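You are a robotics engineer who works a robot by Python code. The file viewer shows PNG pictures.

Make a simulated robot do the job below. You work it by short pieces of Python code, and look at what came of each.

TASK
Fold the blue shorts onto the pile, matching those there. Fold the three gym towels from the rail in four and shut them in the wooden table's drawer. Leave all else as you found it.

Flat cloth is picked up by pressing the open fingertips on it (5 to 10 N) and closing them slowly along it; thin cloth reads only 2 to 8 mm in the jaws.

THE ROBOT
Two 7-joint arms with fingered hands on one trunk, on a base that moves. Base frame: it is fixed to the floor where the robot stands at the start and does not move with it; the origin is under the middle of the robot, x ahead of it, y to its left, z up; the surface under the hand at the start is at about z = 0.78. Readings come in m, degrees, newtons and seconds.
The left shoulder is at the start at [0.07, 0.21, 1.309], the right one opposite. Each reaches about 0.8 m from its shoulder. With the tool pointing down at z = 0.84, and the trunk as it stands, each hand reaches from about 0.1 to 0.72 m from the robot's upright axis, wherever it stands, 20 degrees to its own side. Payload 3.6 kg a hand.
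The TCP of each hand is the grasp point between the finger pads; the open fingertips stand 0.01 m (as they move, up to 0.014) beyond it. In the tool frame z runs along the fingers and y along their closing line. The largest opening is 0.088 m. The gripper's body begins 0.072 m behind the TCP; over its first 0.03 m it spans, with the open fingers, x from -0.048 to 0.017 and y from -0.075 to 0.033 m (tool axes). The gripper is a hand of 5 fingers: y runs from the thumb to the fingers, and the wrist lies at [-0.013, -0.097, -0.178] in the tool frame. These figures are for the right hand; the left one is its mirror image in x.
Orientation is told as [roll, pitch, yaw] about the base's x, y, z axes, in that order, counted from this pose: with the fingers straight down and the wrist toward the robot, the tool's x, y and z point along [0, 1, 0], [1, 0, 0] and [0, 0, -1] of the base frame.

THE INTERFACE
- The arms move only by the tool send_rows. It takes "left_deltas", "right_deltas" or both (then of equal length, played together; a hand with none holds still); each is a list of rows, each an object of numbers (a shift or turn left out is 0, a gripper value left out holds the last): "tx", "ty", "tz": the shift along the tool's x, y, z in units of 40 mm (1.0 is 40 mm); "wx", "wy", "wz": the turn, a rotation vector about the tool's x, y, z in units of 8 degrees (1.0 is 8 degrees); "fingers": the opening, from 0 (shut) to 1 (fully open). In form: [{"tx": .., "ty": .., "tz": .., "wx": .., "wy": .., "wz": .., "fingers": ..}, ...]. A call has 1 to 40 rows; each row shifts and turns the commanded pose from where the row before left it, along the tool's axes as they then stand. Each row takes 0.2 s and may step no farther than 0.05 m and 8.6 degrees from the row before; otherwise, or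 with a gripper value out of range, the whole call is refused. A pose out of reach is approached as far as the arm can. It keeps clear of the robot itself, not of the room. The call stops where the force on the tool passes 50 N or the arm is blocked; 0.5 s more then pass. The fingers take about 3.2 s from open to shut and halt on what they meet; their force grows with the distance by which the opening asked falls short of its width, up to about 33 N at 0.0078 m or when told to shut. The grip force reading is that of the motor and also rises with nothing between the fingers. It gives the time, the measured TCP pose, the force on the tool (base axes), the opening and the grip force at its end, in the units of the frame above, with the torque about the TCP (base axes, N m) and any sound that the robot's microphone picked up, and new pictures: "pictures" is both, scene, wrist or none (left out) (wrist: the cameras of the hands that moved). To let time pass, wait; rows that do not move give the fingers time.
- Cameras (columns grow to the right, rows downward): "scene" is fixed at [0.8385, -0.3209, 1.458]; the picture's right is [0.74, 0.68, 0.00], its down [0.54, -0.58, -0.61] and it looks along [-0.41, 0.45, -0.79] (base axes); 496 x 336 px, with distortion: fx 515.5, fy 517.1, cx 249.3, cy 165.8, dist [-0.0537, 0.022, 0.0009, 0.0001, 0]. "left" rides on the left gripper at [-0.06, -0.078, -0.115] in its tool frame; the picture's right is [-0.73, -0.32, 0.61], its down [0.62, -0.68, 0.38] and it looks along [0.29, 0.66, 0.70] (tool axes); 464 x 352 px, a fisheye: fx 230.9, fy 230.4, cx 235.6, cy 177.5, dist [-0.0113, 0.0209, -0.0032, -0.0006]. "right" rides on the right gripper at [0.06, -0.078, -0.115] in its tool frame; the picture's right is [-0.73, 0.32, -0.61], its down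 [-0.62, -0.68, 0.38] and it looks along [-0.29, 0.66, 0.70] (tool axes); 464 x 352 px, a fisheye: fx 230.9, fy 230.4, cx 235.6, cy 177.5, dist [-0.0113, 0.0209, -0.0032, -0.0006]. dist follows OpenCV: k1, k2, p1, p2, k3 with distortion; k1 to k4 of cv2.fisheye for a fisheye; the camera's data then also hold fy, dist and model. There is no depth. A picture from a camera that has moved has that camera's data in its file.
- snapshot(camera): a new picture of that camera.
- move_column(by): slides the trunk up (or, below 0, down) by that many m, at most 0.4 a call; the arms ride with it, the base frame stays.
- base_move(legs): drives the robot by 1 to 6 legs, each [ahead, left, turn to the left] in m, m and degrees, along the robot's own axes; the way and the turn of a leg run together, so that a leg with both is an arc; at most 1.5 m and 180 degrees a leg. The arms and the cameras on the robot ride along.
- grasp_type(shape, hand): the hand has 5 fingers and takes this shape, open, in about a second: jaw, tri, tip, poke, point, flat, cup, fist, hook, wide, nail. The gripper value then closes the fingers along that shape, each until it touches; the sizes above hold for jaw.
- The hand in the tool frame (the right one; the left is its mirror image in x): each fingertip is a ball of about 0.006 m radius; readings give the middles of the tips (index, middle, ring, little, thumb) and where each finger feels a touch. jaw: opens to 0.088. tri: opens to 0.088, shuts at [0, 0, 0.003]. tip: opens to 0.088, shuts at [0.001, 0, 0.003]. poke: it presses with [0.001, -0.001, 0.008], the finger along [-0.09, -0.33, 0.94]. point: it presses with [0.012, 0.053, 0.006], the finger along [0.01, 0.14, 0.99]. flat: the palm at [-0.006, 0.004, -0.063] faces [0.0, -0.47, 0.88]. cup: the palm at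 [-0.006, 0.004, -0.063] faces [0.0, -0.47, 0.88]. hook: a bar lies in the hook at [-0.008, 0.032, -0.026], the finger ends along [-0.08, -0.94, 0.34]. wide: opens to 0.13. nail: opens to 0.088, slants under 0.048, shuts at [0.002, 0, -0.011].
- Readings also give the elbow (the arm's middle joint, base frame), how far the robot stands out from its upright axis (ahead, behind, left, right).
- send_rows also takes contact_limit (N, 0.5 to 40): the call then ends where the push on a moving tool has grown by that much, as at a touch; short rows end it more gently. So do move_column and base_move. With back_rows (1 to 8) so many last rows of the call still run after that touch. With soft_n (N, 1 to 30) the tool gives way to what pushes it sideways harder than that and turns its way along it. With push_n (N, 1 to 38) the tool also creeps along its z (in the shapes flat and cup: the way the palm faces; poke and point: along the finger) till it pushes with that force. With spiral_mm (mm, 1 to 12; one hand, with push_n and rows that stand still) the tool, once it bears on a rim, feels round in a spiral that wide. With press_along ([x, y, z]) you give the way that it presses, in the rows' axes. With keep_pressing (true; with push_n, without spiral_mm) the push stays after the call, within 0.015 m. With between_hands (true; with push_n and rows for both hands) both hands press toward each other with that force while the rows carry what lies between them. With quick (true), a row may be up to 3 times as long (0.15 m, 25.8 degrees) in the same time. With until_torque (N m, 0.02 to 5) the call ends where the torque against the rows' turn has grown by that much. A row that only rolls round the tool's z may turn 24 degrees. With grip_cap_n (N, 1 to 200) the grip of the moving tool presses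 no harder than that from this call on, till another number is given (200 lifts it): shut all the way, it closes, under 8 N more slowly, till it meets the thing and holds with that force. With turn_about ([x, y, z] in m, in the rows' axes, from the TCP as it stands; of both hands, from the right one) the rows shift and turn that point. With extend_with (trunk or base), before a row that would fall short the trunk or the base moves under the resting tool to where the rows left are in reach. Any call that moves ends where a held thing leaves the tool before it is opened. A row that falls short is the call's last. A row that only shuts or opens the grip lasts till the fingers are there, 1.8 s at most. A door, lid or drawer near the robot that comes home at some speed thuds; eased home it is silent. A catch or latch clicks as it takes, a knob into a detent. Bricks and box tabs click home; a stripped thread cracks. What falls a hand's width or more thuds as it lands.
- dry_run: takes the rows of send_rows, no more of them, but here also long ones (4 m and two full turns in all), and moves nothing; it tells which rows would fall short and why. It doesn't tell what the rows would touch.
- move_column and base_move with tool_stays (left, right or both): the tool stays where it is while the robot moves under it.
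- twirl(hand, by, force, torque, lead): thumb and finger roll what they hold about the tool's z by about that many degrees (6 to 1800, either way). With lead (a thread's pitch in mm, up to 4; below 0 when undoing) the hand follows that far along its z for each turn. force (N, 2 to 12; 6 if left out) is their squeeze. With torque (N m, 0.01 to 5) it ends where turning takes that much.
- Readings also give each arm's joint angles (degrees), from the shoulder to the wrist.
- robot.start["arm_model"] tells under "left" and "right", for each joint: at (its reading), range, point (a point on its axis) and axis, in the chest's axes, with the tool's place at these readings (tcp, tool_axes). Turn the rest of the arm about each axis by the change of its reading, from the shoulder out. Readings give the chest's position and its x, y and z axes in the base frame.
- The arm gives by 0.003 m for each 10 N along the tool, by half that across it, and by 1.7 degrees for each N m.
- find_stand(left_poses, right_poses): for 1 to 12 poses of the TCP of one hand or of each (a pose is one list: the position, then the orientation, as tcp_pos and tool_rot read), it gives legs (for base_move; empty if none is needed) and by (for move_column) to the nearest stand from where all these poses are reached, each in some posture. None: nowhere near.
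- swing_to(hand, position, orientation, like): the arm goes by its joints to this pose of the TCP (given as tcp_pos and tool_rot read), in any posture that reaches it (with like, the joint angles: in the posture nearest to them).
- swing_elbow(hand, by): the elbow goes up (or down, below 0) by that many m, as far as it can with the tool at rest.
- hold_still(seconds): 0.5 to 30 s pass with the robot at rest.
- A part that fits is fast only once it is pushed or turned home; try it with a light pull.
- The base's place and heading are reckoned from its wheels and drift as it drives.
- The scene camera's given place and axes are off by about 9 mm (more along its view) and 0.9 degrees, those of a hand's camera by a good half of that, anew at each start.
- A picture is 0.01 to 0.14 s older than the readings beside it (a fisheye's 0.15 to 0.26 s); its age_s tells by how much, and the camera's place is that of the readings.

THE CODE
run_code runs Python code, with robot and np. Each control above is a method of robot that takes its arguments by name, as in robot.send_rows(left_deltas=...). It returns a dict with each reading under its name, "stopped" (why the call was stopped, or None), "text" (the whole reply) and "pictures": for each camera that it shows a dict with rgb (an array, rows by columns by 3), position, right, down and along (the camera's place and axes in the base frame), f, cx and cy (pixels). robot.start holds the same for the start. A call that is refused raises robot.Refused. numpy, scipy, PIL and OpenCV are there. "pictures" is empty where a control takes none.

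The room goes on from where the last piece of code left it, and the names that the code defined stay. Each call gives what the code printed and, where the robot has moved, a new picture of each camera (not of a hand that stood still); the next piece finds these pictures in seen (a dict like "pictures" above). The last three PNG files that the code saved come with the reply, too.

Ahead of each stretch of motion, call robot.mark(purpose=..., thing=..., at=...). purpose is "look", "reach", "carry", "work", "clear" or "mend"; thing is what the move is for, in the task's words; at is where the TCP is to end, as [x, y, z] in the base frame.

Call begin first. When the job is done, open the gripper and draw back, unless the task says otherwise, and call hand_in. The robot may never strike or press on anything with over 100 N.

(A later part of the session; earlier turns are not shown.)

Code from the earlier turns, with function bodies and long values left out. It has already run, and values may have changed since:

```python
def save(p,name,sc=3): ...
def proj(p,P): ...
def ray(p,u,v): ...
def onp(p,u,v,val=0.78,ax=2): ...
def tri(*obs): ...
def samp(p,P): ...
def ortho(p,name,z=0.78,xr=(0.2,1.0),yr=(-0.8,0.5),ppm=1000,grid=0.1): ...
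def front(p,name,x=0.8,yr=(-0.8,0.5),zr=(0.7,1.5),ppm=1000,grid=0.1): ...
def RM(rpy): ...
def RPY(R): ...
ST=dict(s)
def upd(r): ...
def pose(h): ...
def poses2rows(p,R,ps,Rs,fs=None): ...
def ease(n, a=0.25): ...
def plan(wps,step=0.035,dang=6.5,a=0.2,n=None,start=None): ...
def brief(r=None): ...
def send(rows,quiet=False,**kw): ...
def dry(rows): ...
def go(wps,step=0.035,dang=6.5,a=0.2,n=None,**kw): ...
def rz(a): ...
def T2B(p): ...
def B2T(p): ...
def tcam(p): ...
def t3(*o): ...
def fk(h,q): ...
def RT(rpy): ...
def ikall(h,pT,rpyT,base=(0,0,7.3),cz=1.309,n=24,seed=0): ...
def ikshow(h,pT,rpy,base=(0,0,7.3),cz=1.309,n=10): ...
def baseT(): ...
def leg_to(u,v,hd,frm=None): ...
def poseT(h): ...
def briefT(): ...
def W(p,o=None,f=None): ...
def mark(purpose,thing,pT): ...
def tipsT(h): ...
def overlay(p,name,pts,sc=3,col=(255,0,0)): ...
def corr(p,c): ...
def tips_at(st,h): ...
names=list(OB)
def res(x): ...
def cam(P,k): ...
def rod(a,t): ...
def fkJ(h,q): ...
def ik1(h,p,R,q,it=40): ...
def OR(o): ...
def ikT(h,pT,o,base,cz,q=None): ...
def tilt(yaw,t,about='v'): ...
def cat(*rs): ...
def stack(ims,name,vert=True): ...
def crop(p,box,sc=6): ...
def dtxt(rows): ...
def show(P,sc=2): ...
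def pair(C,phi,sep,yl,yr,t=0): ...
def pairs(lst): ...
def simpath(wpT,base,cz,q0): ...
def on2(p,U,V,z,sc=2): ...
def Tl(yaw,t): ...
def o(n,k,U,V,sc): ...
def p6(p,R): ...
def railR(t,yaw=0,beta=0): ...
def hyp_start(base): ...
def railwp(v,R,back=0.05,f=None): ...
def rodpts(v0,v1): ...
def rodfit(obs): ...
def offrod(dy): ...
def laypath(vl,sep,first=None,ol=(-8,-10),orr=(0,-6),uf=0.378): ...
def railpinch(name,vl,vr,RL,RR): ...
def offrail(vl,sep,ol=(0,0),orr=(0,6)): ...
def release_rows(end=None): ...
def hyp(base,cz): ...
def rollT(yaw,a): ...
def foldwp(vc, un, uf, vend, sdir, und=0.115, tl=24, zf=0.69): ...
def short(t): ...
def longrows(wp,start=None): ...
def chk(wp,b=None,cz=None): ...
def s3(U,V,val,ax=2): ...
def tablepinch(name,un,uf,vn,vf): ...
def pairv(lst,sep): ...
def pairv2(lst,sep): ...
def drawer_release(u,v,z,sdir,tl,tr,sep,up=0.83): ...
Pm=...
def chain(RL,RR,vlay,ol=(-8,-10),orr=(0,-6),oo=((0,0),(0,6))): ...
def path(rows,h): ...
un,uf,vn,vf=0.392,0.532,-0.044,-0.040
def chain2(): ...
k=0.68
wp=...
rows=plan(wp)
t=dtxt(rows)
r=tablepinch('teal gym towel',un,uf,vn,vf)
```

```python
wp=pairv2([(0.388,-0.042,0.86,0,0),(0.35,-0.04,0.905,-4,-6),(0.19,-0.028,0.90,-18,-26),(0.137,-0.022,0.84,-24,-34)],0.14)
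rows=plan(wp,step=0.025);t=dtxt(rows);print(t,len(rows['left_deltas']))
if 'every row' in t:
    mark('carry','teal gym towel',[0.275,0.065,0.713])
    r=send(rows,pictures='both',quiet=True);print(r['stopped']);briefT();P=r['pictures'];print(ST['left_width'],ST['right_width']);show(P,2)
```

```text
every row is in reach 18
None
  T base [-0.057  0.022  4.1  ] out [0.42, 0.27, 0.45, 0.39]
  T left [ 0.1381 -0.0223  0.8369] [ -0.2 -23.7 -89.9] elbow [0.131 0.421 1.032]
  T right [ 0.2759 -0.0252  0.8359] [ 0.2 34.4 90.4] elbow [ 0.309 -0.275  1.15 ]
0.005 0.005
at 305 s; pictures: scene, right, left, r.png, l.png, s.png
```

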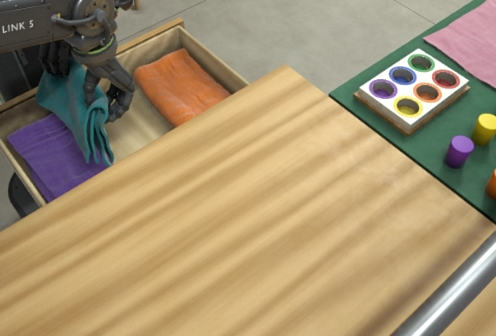

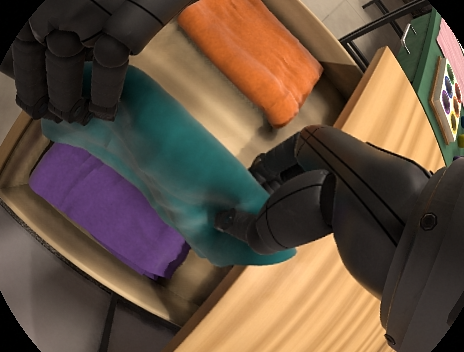

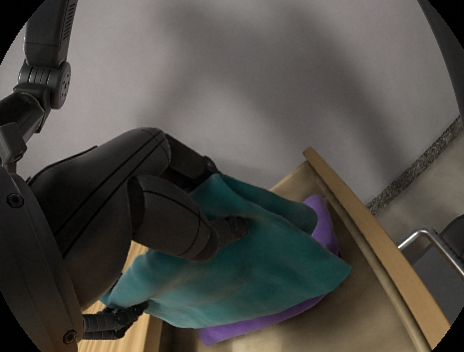

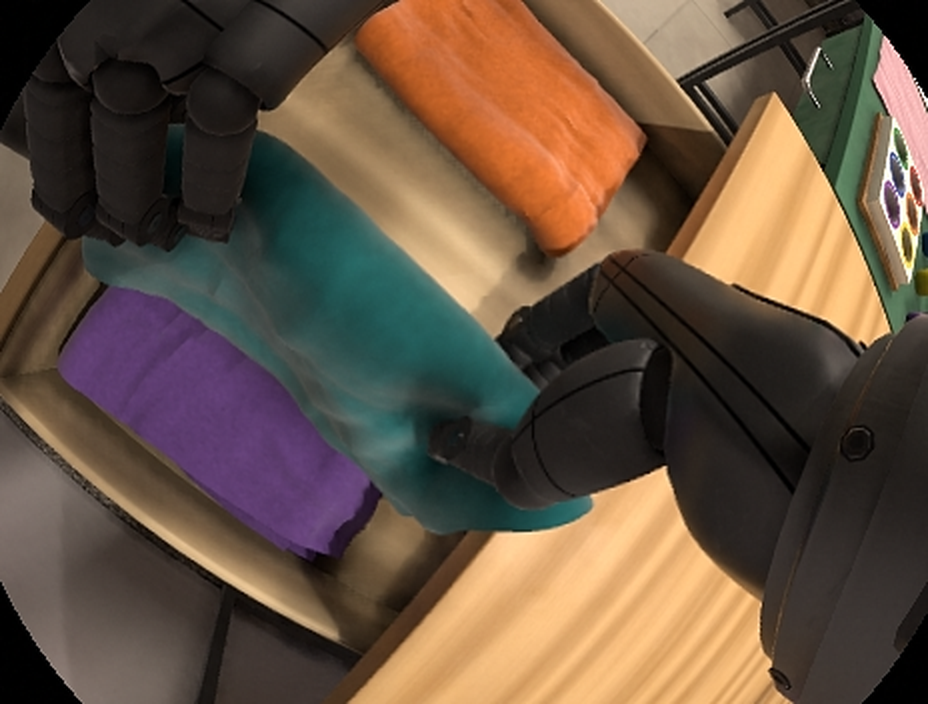

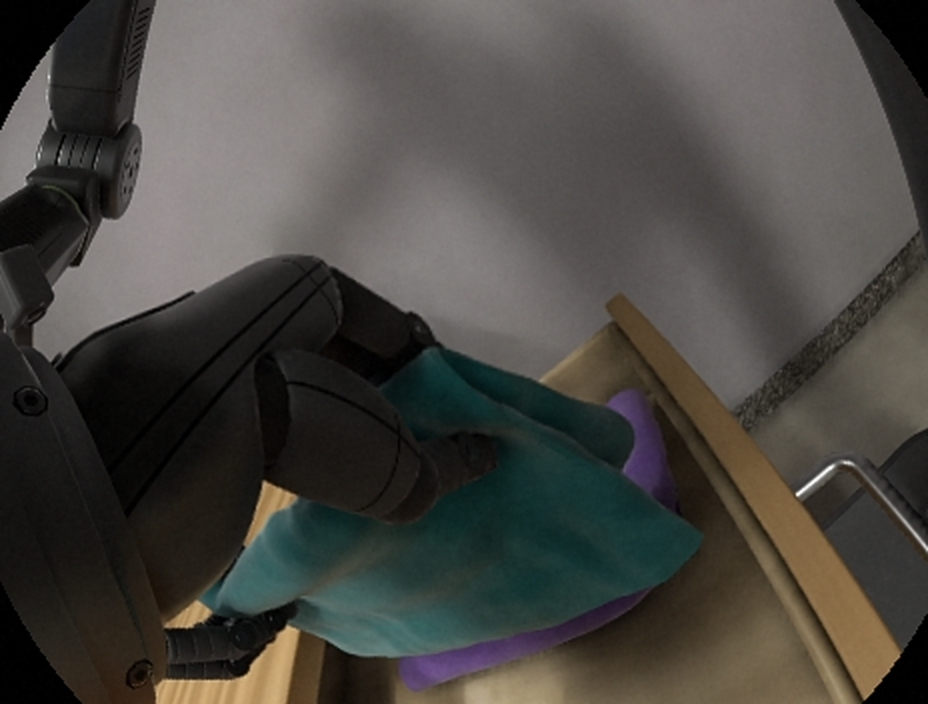

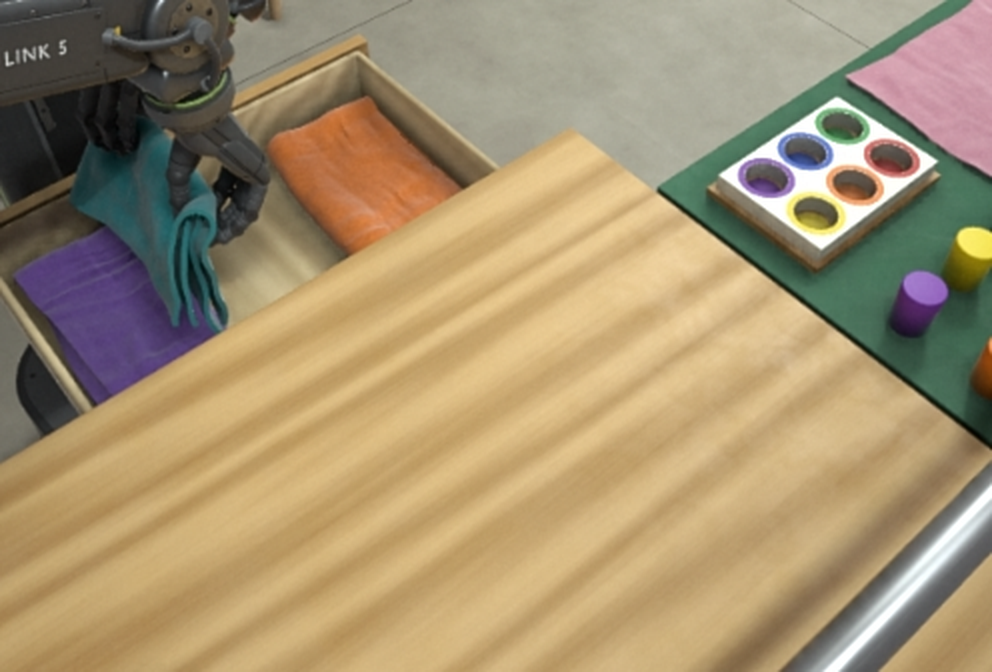

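```python
cs=cam(P,'scene');cl=cam(P,'left');cr=cam(P,'right')
def onu(c,U,V,u,sc=2):
    D=ray(c,U/sc-0.25,V/sc-0.25);p=np.asarray(c['position']);return (p+D*(u-p[0])/D[0]).round(3)
for U,V in [(175,325),(195,327),(222,330),(195,198)]: print('far',onu(cs,U,V,0.312),onu(cs,U,V,0.322))
print('near scene',onu(cs,72,200,0.10),'left cam',onu(cl,702,540,0.10),onu(cl,702,540,0.095),onu(cl,630,440,0.10))
cs0=cam(Pm,'scene');print('purple',Pm['left']['position'],[onu(cs0,U,V,0.315) for U,V in [(110,372),(137,377),(157,368)]])
print(B2T(np.array(Pm['left']['position'])),B2T(np.array(P['left']['position'])))
save(P['scene'],'s.png',2)
crop(P['scene'],(20,50,140,180),7).save('c.png')
```

```text
far [ 0.312 -0.075  0.78 ] [ 0.322 -0.077  0.792]
far [ 0.312 -0.06   0.765] [ 0.322 -0.063  0.777]
far [ 0.312 -0.039  0.743] [ 0.322 -0.042  0.756]
far [ 0.312 -0.026  0.895] [ 0.322 -0.03   0.905]
near scene [ 0.1   -0.071  0.757] left cam [0.1   0.006 0.763] [0.095 0.025 0.795] [ 0.1   -0.022  0.799]
purple [0.0768 0.0019 0.9109] [array([ 0.315, -0.138,  0.774]), array([ 0.315, -0.121,  0.751]), array([ 0.315, -0.103,  0.748])]
[0.07593607 0.01164316 0.9109    ] [0.0786938  0.09557388 0.9118    ]
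at 305 s; pictures: s.png, c.png
```

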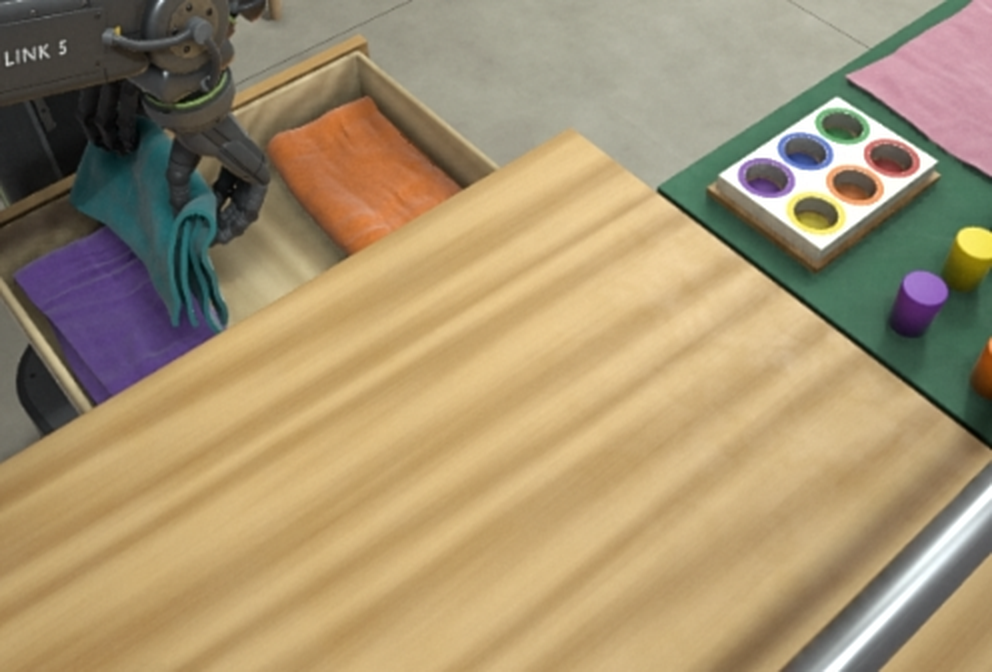

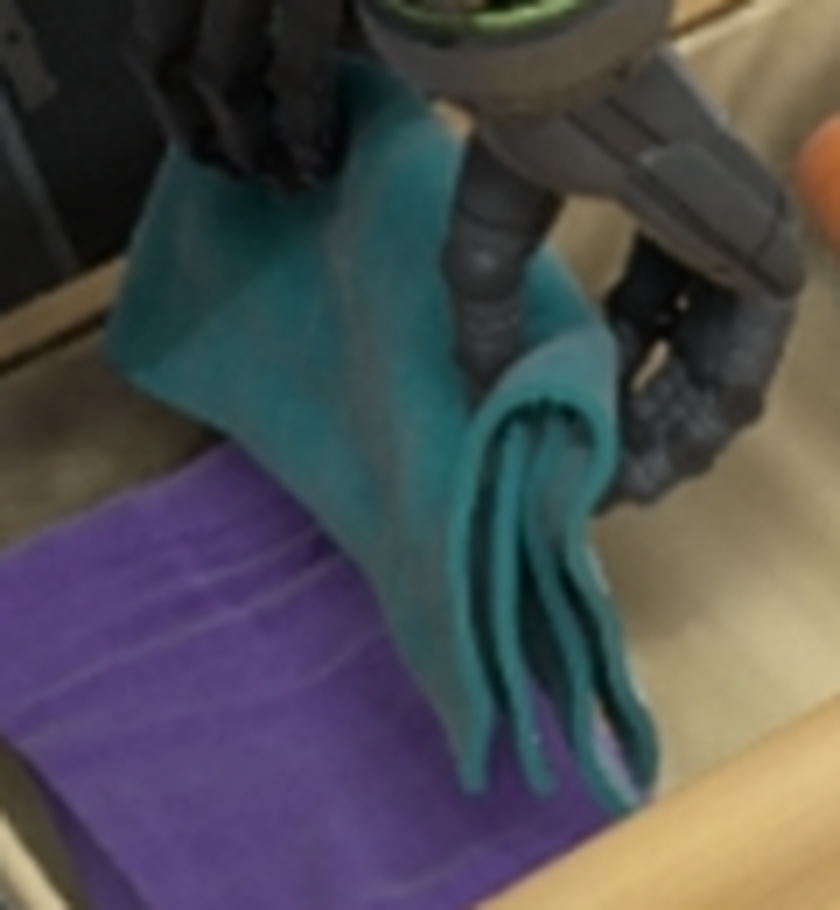

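```python
wp=pairv2([(0.137,-0.010,0.80,-24,-34),(0.136,0.008,0.772,-24,-34),(0.135,0.040,0.741,-24,-33),(0.135,0.068,0.716,-24,-31)],0.14)
rows=plan(wp,step=0.011);t=dtxt(rows);print(t,len(rows['left_deltas']))
if 'every row' in t:
    r=send(rows,pictures='both',quiet=True);print(r['stopped']);briefT();P=r['pictures'];print(ST['left_contact_force'],ST['right_contact_force']);show(P,2)
    crop(P['scene'],(10,20,250,200),4).save('s.png')
```

```text
every row is in reach 17
None
  T base [-0.057  0.022  4.1  ] out [0.41, 0.27, 0.48, 0.29]
  T left [0.1345 0.069  0.7158] [ -0.3 -23.8 -89.8] elbow [0.138 0.434 1.048]
  T right [0.2747 0.0684 0.7159] [-0.3 31.3 90.1] elbow [ 0.286 -0.175  1.068]
[1.0, -0.9, -0.1] [-0.3, 0.0, -0.1]
at 309 s; pictures: scene, right, left, r.png, l.png, s.png
```

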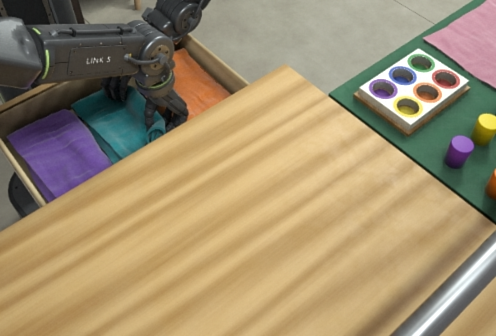

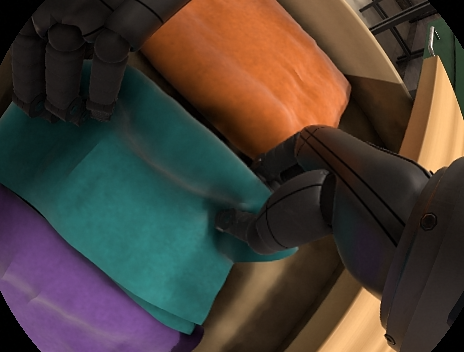

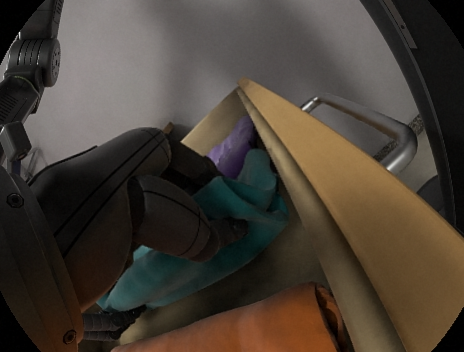

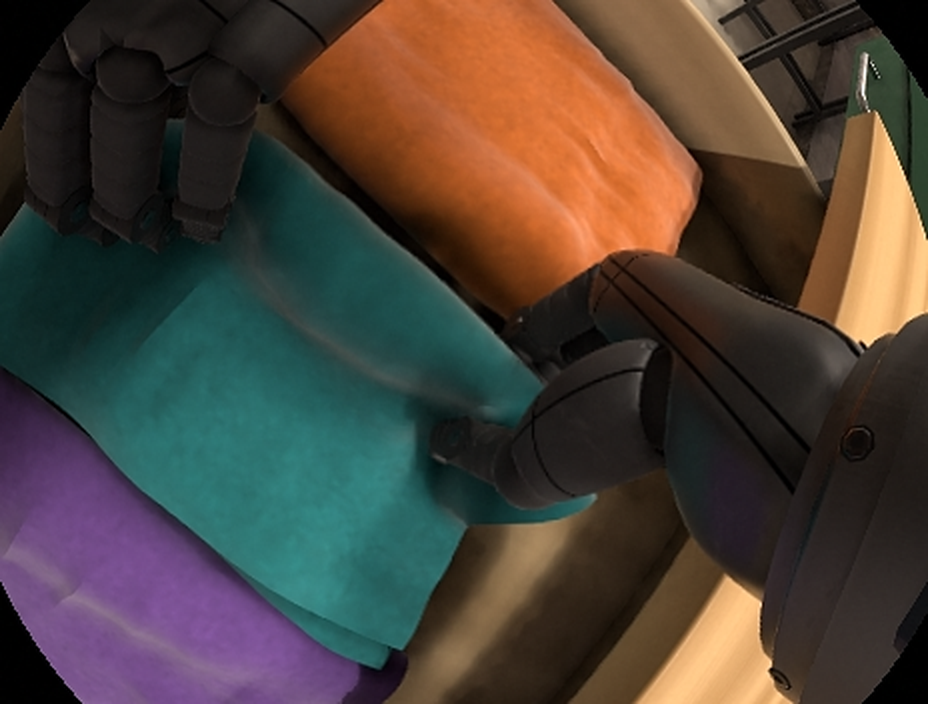

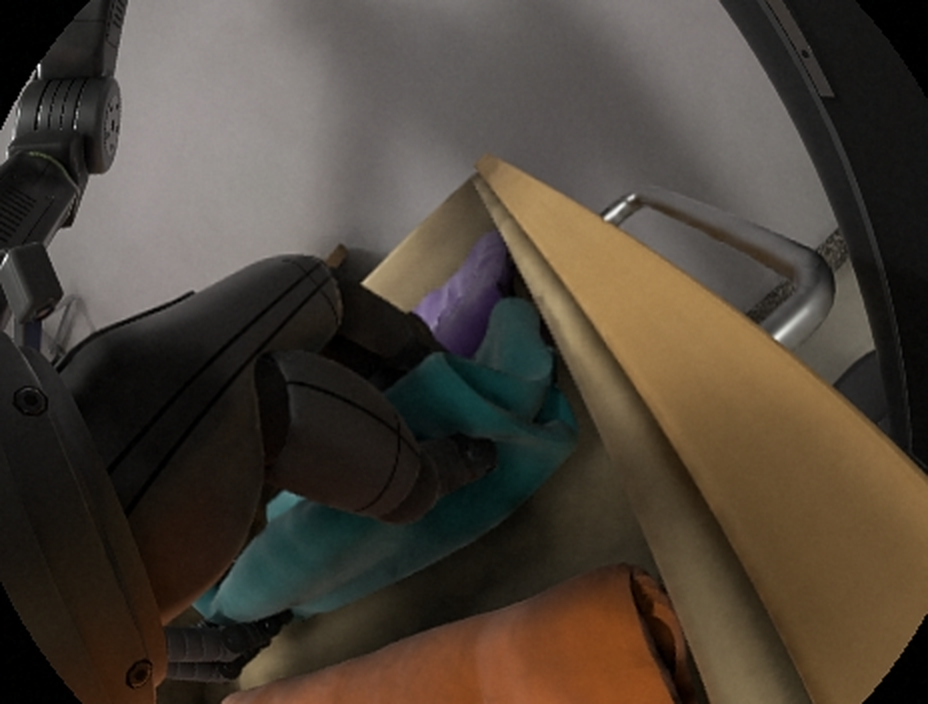

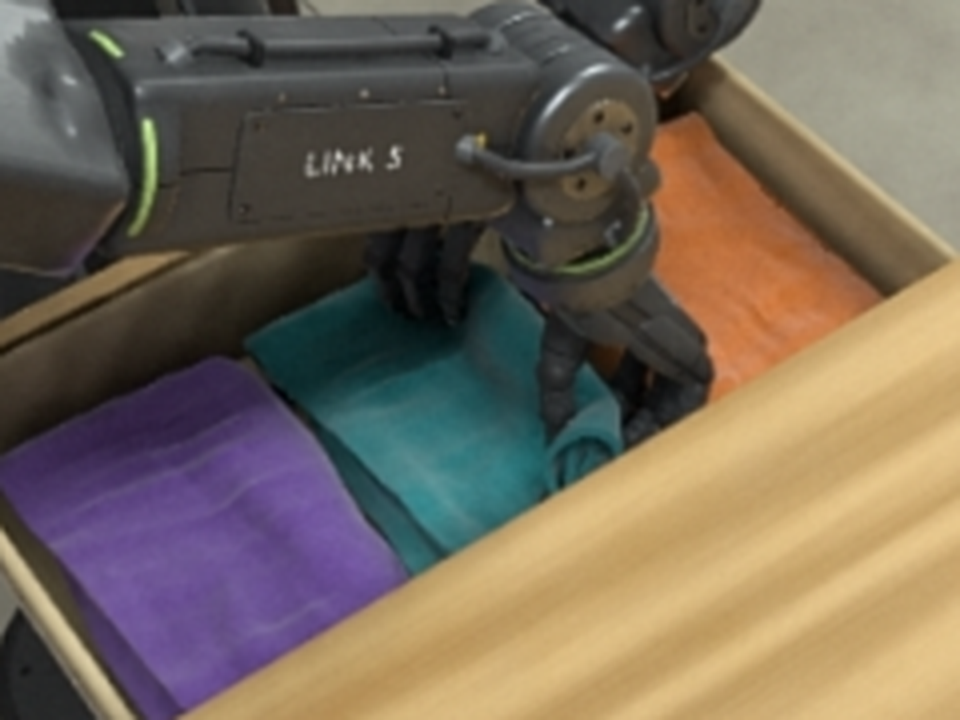

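```python
k=0.68
u,v,z=0.135,0.068,0.716
wp=pairv2([(u,v+0.005,z+0.008,-24,-31),(u,v+0.034,z+0.034,-22,-28),(u+0.008,v+0.045,0.85,-10,-12)],0.14)
for h,kk in(('left',1),('right',k)): wp[h]=[(a,b,f*kk) for (a,b,_),f in zip(wp[h],(0.46,0.52,0.6))]
rows=cat({'left_deltas':[{'fingers':0.36}],'right_deltas':[{'fingers':0.36*k}]},plan(wp,step=0.016,a=0.3))
t=dtxt(rows);print(t,len(rows['left_deltas']))
if 'every row' in t:
    mark('clear','teal gym towel',[0.283,0.113,0.85])
    r=send(rows,pictures='both',quiet=True);print(r['stopped']);briefT();P=r['pictures'];show(P,2)
```

```text
every row is in reach 14
None
  T base [-0.057  0.022  4.1  ] out [0.43, 0.27, 0.53, 0.33]
  T left [0.1426 0.1138 0.85  ] [  0.4 -10.  -89.9] elbow [0.133 0.497 1.146]
  T right [0.2842 0.1128 0.8499] [ 0.3 12.1 90.1] elbow [ 0.31  -0.227  1.122]
at 313 s; pictures: scene, right, left, r.png, l.png, s.png
```

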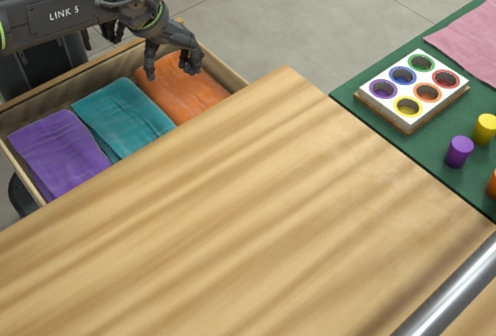

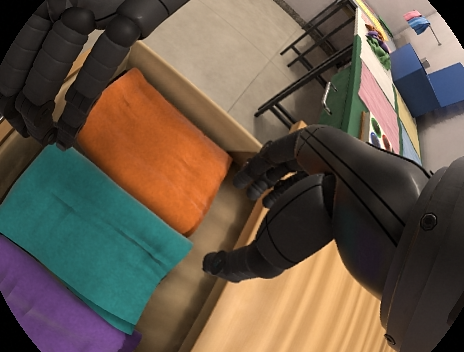

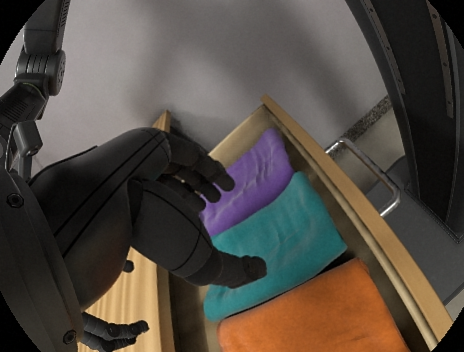

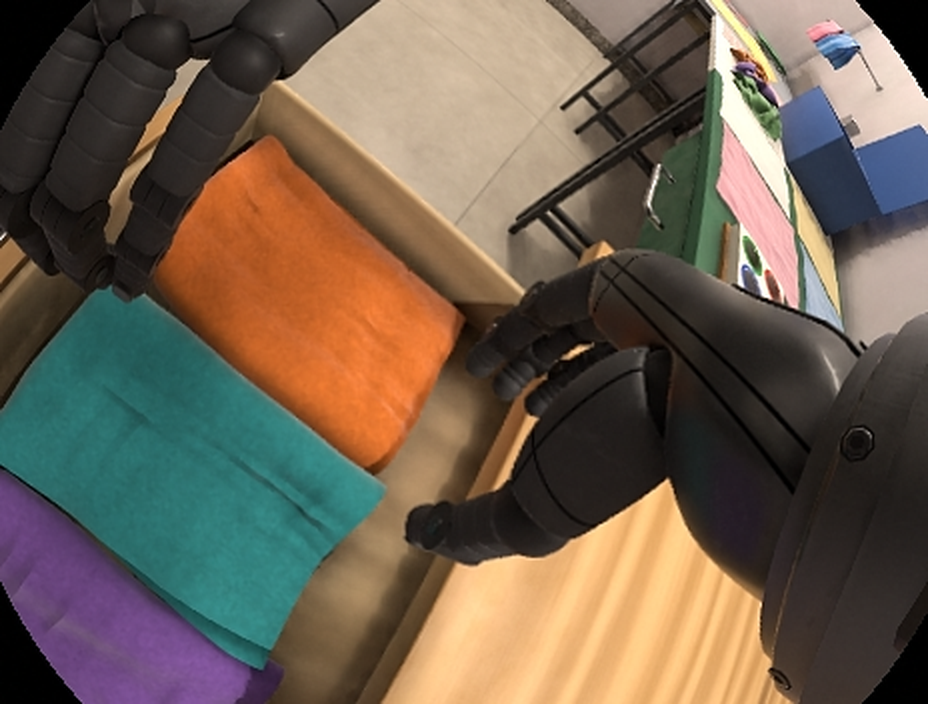

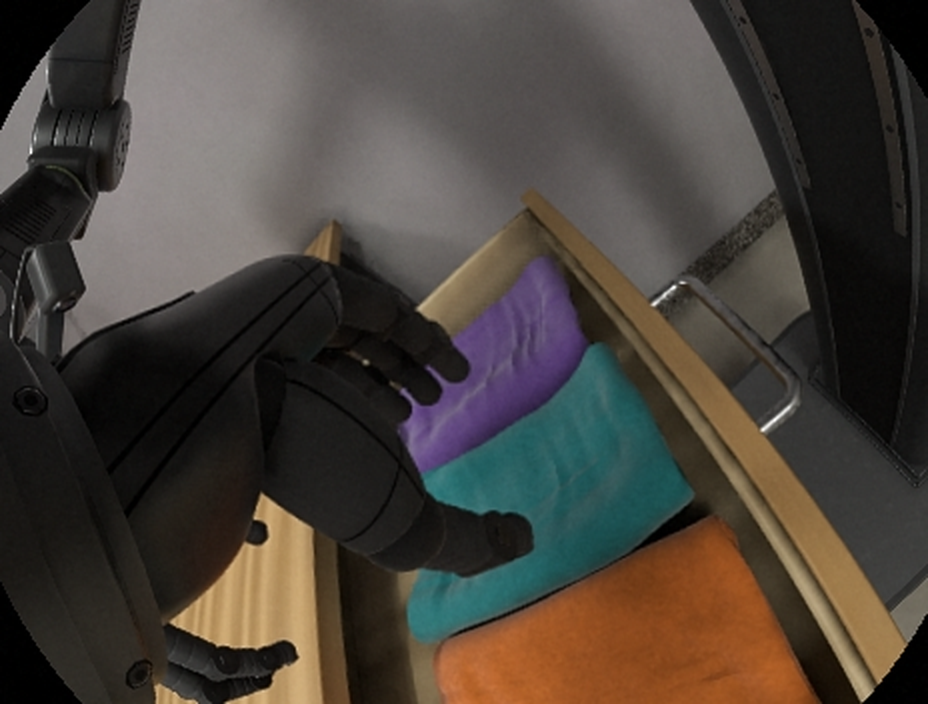

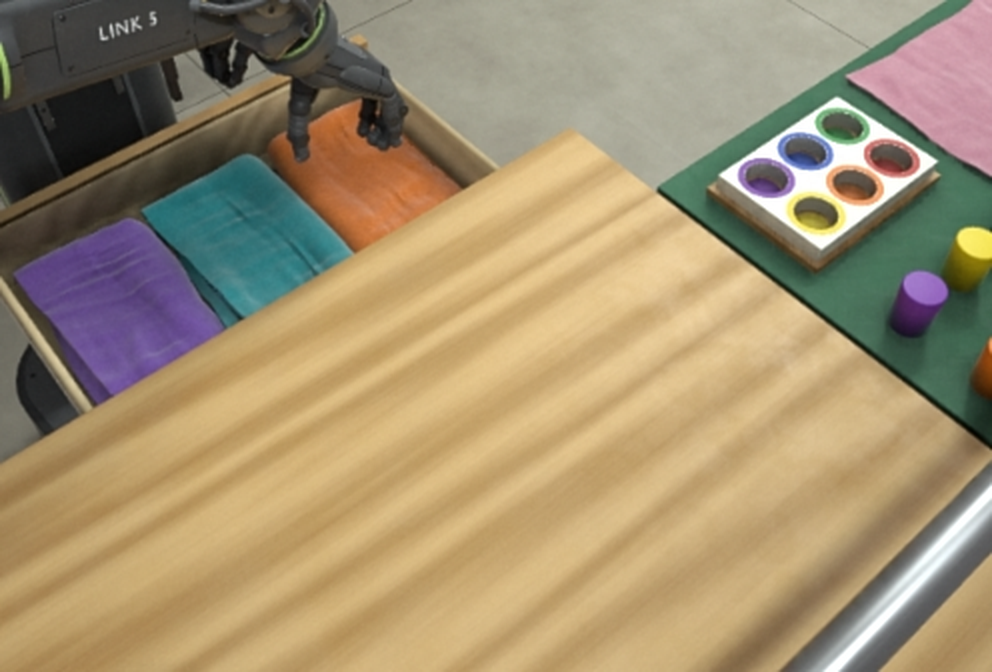

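```python
ims=[ortho(cam(P,k),None,z=0.712,xr=(-0.02,0.38),yr=(-0.2,0.3),ppm=1500,grid=0.05) for k in ('right','scene','left')]
ims[0].save('o1.png');ims[1].save('o2.png');ims[2].save('o3.png')
```

```text
at 313 s; pictures: o1.png, o2.png, o3.png
```

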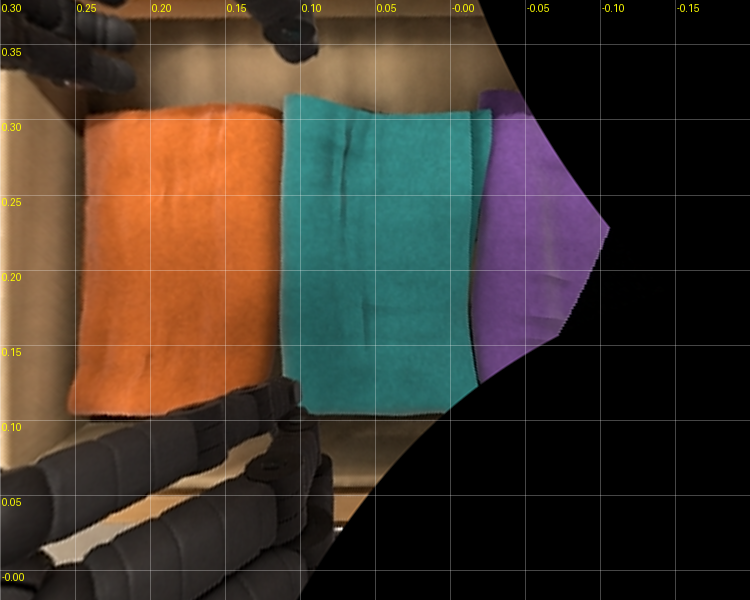

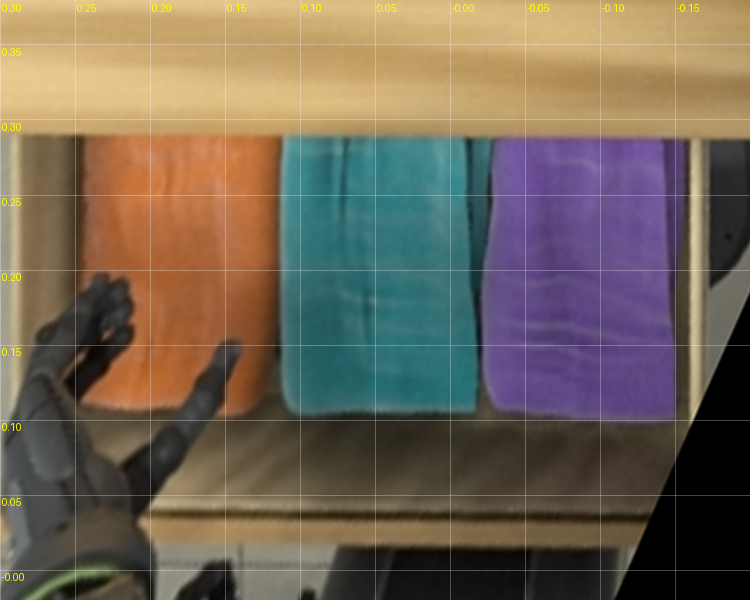

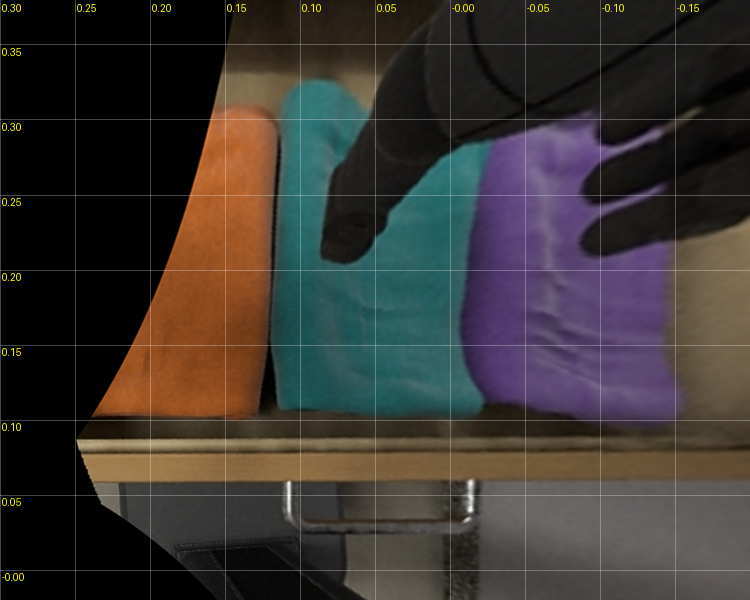

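```python
HB=np.array([0.030,0.047,0.7145])
def closechain(b,t0,t1,yaw=0):
    R0=railR(t0,yaw,0);R1=railR(t1,yaw,0)
    L=[W([b[0]+0.2,0.10,0.84],railR(15,-45,0)),W(HB-0.06*R0[:,2],R0),W(HB,R0),W(HB+[0.1,0,0],railR((2*t0+t1)/3,yaw,0)),W(HB+[0.2,0,0],railR((t0+2*t1)/3,yaw,0)),W(HB+[0.288,0,0],R1),W(HB+[0.288,0,0]-0.1*R1[:,2],R1)]
    Rr=[W([b[0]+0.36,-0.06,0.88],railR(10,50,0)),W([b[0]+0.36,-0.2,0.9],railR(20,10,0))]+[W([b[0]+0.36,-0.2,0.9],railR(20,10,0))]*5
    return {'left':L,'right':Rr}
for b in [(-0.2,0.012,4),(-0.24,0.009,4),(-0.28,0.006,4),(-0.24,-0.04,4),(-0.24,-0.04,0),(-0.2,-0.05,0)]:
    for t0,t1 in [(25,42),(32,42),(40,42)]:
        print(b,t0,t1,chk(closechain(b,t0,t1),b,1.238)[:160])
```

```text
(-0.2, 0.012, 4) 25 42 ok
(-0.2, 0.012, 4) 32 42 ok
(-0.2, 0.012, 4) 40 42 ok
(-0.24, 0.009, 4) 25 42 ok
(-0.24, 0.009, 4) 32 42 ok
(-0.24, 0.009, 4) 40 42 ok
(-0.28, 0.006, 4) 25 42 ok
(-0.28, 0.006, 4) 32 42 ok
(-0.28, 0.006, 4) 40 42 ok
(-0.24, -0.04, 4) 25 42 right: row 2, 3, 4 (row 2: joint 4 at its end (1 is at the shoulder); short by 0.011 m and 3.0 degrees
(-0.24, -0.04, 4) 32 42 right: row 2, 3, 4 (row 2: joint 4 at its end (1 is at the shoulder); short by 0.011 m and 3.0 degrees
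(-0.24, -0.04, 4) 40 42 right: row 2, 3, 4 (row 2: joint 4 at its end (1 is at the shoulder); short by 0.011 m and 3.0 degrees
(-0.24, -0.04, 0) 25 42 ok
(-0.24, -0.04, 0) 32 42 ok
(-0.24, -0.04, 0) 40 42 ok
(-0.2, -0.05, 0) 25 42 ok
(-0.2, -0.05, 0) 32 42 ok
(-0.2, -0.05, 0) 40 42 ok
at 313 s; pictures: scene
```

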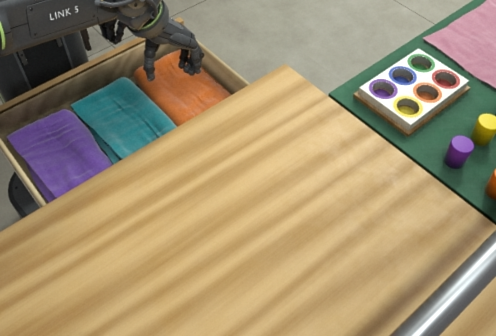

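```python
R0=railR(36,0,0);R1=railR(42,0,0)
mark('reach',"the drawer's handle",HB)
r=upd(robot.base_move(legs=[[-0.165,0,0]]));print(r['stopped']);briefT()
wp={'left':[W([-0.025,0.075,0.825],railR(18,-45,0),0.34),W(HB-0.055*R0[:,2],R0,0.34)],
    'right':[W([0.135,-0.07,0.875],railR(10,48,0),0.42),W([0.13,-0.19,0.89],railR(20,10,0),0.42)]}
rows=plan(wp);t=dtxt(rows);print(t,len(rows['left_deltas']))
print(np.c_[path(rows,'left'),path(rows,'right')].round(3))
```

```text
None
  T base [-0.222  0.009  4.1  ] out [0.43, 0.27, 0.53, 0.33]
  T left [-0.0254  0.1034  0.8503] [  0.5 -10.  -89.8] elbow [-0.035  0.486  1.146]
  T right [0.1163 0.1024 0.8507] [ 0.1 11.8 90.1] elbow [ 0.143 -0.239  1.122]
right hand would fall short: row 8, 9, 10, 11, 12, 13, 14, 15, 16, 17 (row 8: joint 4 at its end (1 is at the shoulder); short by 0.011 m and 3.0 degrees; the last pose is in reach with the trunk moved by 0.1 m; with extend_with the robot looks for a place from which the rows are in reach) 18
[[-0.026  0.102  0.85   0.117  0.095  0.852]
 [-0.026  0.1    0.849  0.119  0.08   0.854]
 [-0.026  0.097  0.848  0.122  0.059  0.857]
 [-0.026  0.093  0.845  0.125  0.035  0.86 ]
 [-0.026  0.09   0.842  0.127  0.011  0.864]
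 [-0.026  0.086  0.838  0.129 -0.011  0.867]
 [-0.026  0.082  0.834  0.132 -0.032  0.87 ]
 [-0.025  0.079  0.829  0.133 -0.053  0.873]
 [-0.025  0.075  0.825  0.135 -0.071  0.875]
 [-0.024  0.071  0.819  0.136 -0.089  0.878]
 [-0.022  0.067  0.813  0.137 -0.107  0.88 ]
 [-0.02   0.064  0.805  0.137 -0.123  0.882]
 [-0.017  0.06   0.797  0.136 -0.139  0.884]
 [-0.013  0.057  0.787  0.135 -0.154  0.886]
 [-0.009  0.053  0.777  0.133 -0.168  0.888]
 [-0.006  0.05   0.768  0.132 -0.179  0.889]
 [-0.004  0.048  0.762  0.131 -0.187  0.89 ]
 [-0.002  0.047  0.759  0.13  -0.19   0.89 ]]
at 315 s; pictures: scene, right, left
```

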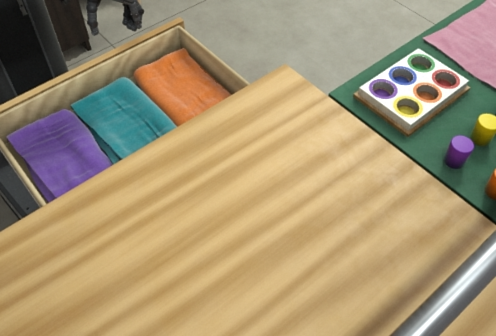

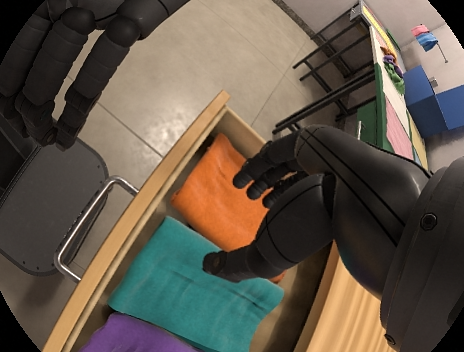

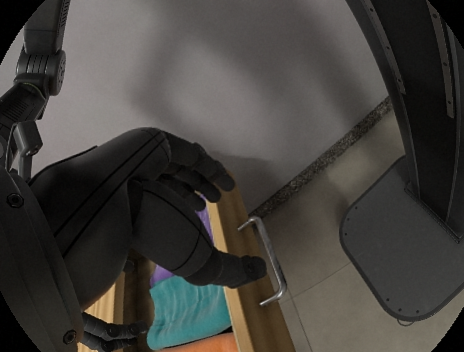

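```python
for mid,end in [([0.17,-0.05,0.865],[0.20,-0.19,0.87]),([0.19,-0.05,0.865],[0.23,-0.19,0.87])]:
    wp={'left':[W([-0.025,0.075,0.825],railR(18,-45,0),0.34),W(HB-0.055*R0[:,2],R0,0.34)],
        'right':[W(mid,railR(10,52,0),0.42),W(end,railR(20,15,0),0.42)]}
    rows=plan(wp);t=dtxt(rows);print(t,len(rows['left_deltas']))
    if 'every row' in t: break
if 'every row' in t:
    r=send(rows,pictures='both',quiet=True);print(r['stopped']);briefT();P2_=r['pictures'];show(P2_,2);print(tipsT('left').round(4))
    cl=cam(P2_,'left')
    ortho(cl,'o1.png',z=0.7145,xr=(-0.03,0.10),yr=(-0.05,0.16),ppm=4000,grid=0.01)
```

```text
right hand would fall short: row 11, 12, 13, 14, 15, 16 (row 11: joint 4 at its end (1 is at the shoulder); short by 0.008 m and 2.0 degrees; the last pose is in reach with the trunk moved by 0.05 m; with extend_with the robot looks for a place from which the rows are in reach) 18
right hand would fall short: row 14, 15, 17 (row 14: joint 4 at its end (1 is at the shoulder); short by 0.01 m and 2.0 degrees; the last pose is in reach with the trunk moved by 0.05 m; with extend_with the robot looks for a place from which the rows are in reach) 18
at 315 s; pictures: scene
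```

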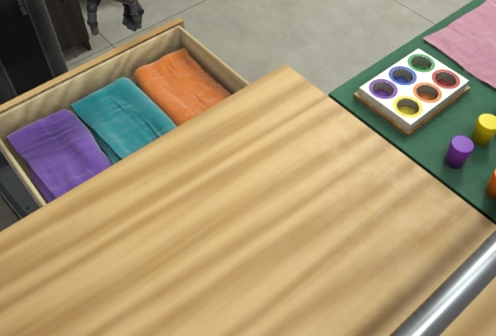

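```python
res=[]
for mid,Rm,end,Re in [([0.15,-0.04,0.85],railR(8,65,0),[0.17,-0.17,0.85],railR(12,45,0)),
                      ([0.18,-0.04,0.85],railR(8,65,0),[0.22,-0.17,0.85],railR(12,45,0)),
                      ([0.13,-0.04,0.84],railR(5,70,0),[0.14,-0.17,0.83],railR(5,55,0)),
                      ([0.19,-0.05,0.85],railR(10,55,0),[0.23,-0.19,0.84],railR(15,25,0)),
                      ([0.12,-0.03,0.85],rollT(90,-6),[0.13,-0.16,0.85],rollT(80,0))]:
    wp={'left':[W([-0.025,0.075,0.825],railR(18,-45,0),0.34),W(HB-0.055*R0[:,2],R0,0.34)],
        'right':[W(mid,Rm,0.42),W(end,Re,0.42)]}
    rows=plan(wp);t=dtxt(rows);print(end,t[:150],len(rows['left_deltas']));res.append((rows,t))
```

```text
[0.17, -0.17, 0.85] right hand would fall short: row 12, 13, 14, 15, 16, 17 (row 12: joint 4 at its end (1 is at the shoulder); short by 0.009 m and 1.0 degrees; the last 18
[0.22, -0.17, 0.85] every row is in reach 18
[0.14, -0.17, 0.83] right hand would fall short: row 12, 13, 14, 15, 16, 17 (row 12: joint 4 at its end (1 is at the shoulder); short by 0.011 m and 1.0 degrees; the last 18
[0.23, -0.19, 0.84] right hand would fall short: row 16 (row 16: joint 4 at its end (1 is at the shoulder); short by 0.008 m and 2.0 degrees; the last pose is in reach wi 18
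[0.13, -0.16, 0.85] every row is in reach 18
at 315 s; pictures: scene
```

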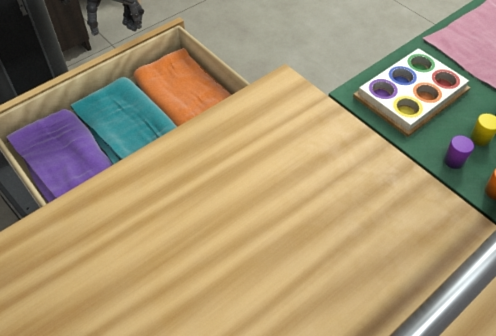

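```python
r=send(res[1][0],pictures='both',quiet=True);print(r['stopped']);briefT();Pq=r['pictures'];print(tipsT('left').round(4))
cl=cam(Pq,'left')
save(Pq['left'],'l.png',2)
ortho(cl,'o1.png',z=0.7145,xr=(-0.03,0.10),yr=(-0.05,0.16),ppm=4000,grid=0.01)
ortho(cam(P,'left'),'o2.png',z=0.7145,xr=(-0.03,0.10),yr=(-0.05,0.16),ppm=4000,grid=0.01)
```

```text
None
  T base [-0.222  0.009  4.1  ] out [0.48, 0.27, 0.37, 0.55]
  T left [-0.0014  0.1112  0.7428] [ 42.1 -28.2 -22.8] elbow [-0.282  0.306  0.964]
  T right [ 0.2211 -0.119   1.0097] [-33.2 -13.1  63.5] elbow [-0.006 -0.468  1.191]
[[ 0.0081  0.0956  0.7557]
 [ 0.0095  0.1073  0.7631]
 [ 0.005   0.1183  0.7726]
 [-0.0041  0.1257  0.7837]
 [-0.005   0.1231  0.7258]]
at 320 s; pictures: scene, right, left, l.png, o1.png, o2.png
```

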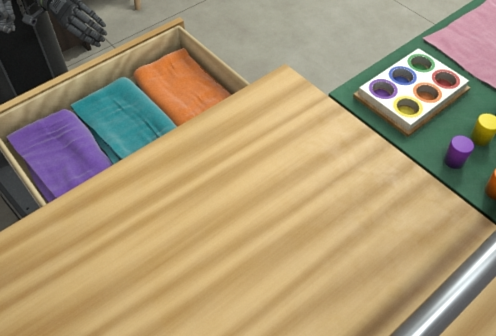

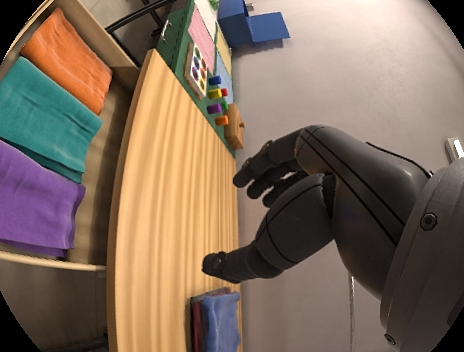

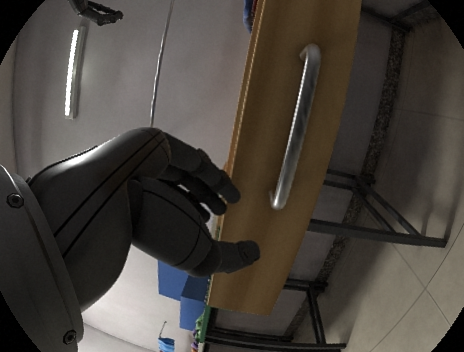

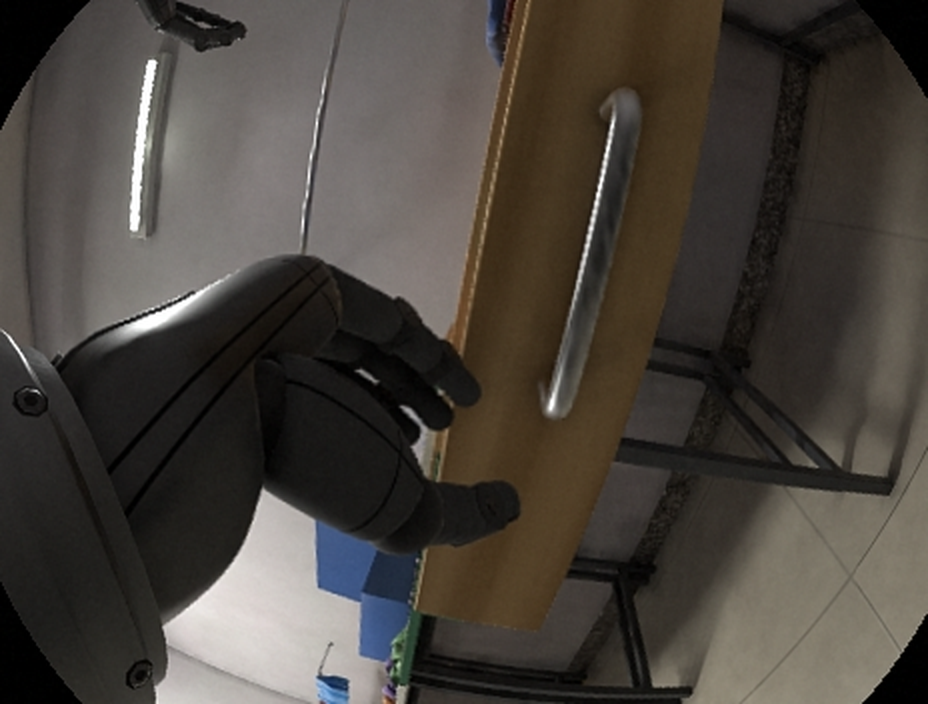

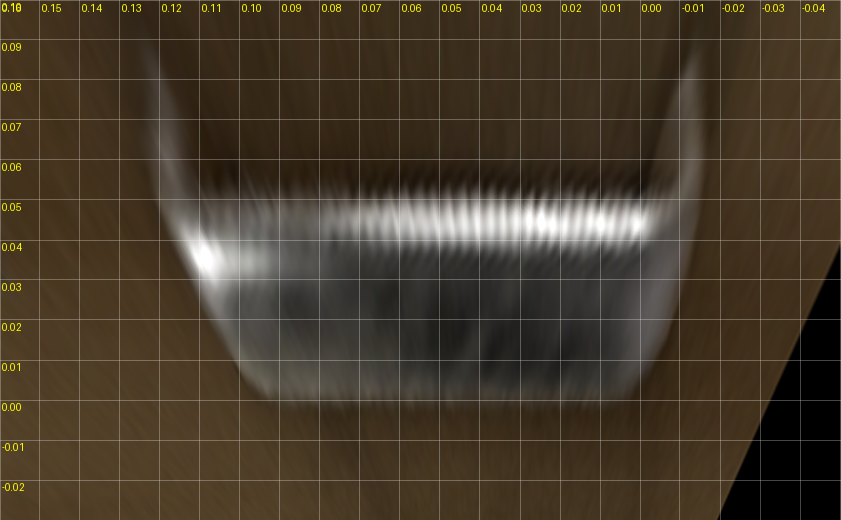

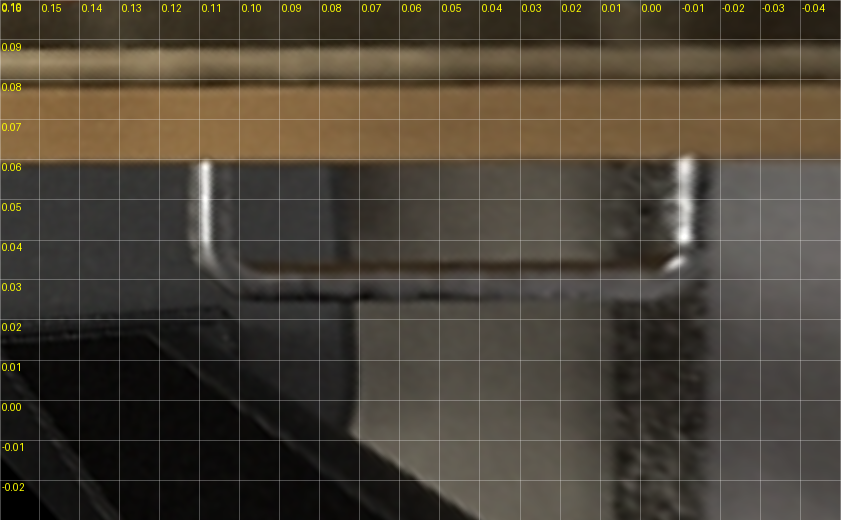

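```python
rows=res[1][0]
print(R0.round(3))
import types
used=set()
for n,f in list(globals().items()):
    if isinstance(f,types.FunctionType) and f.__globals__ is globals():
        def names(c):
            s=set(c.co_names)
            for k_ in c.co_consts:
                if isinstance(k_,types.CodeType): s|=names(k_)
            return s
        for g in names(f.__code__):
            if g in globals() and not isinstance(globals()[g],(types.FunctionType,types.ModuleType,type)): used.add((g,n))
d={}
for g,n in used: d.setdefault(g,[]).append(n)
print(d)
```

```text
[[ 0.     0.809  0.588]
 [ 1.     0.     0.   ]
 [ 0.     0.588 -0.809]]
{'ST': ['hyp', 'tipsT', 'tablepinch', 'release_rows', 'chk', 'railpinch', 'briefT', 'pose', 'brief', 'upd', 'baseT', 'drawer_release'], 'robot': ['dtxt', 'send', 'mark', 'dry'], 'vl': ['chain'], 'vr': ['chain'], 'vf': ['chain2'], 'x': ['ikall'], 'AM': ['fk', 'ik1', 'ikall', 'fkJ', 'ikT'], 'A': ['poseT', 'simpath', 'RT', 'B2T', 'baseT', 'W', 'T2B', 'p6'], 'CAL': ['cam'], 'RAIL': ['railpinch', 'rodpts', 'f', 'railwp'], 'uf': ['chain2'], 'HB': ['closechain'], 'S': ['s3'], 'un': ['chain2'], 'AX': ['fkJ'], 'R0': ['RPY', 'RM'], 'C': ['o'], 'vn': ['chain2']}
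at 320 s; pictures: none, as the robot has not moved
```

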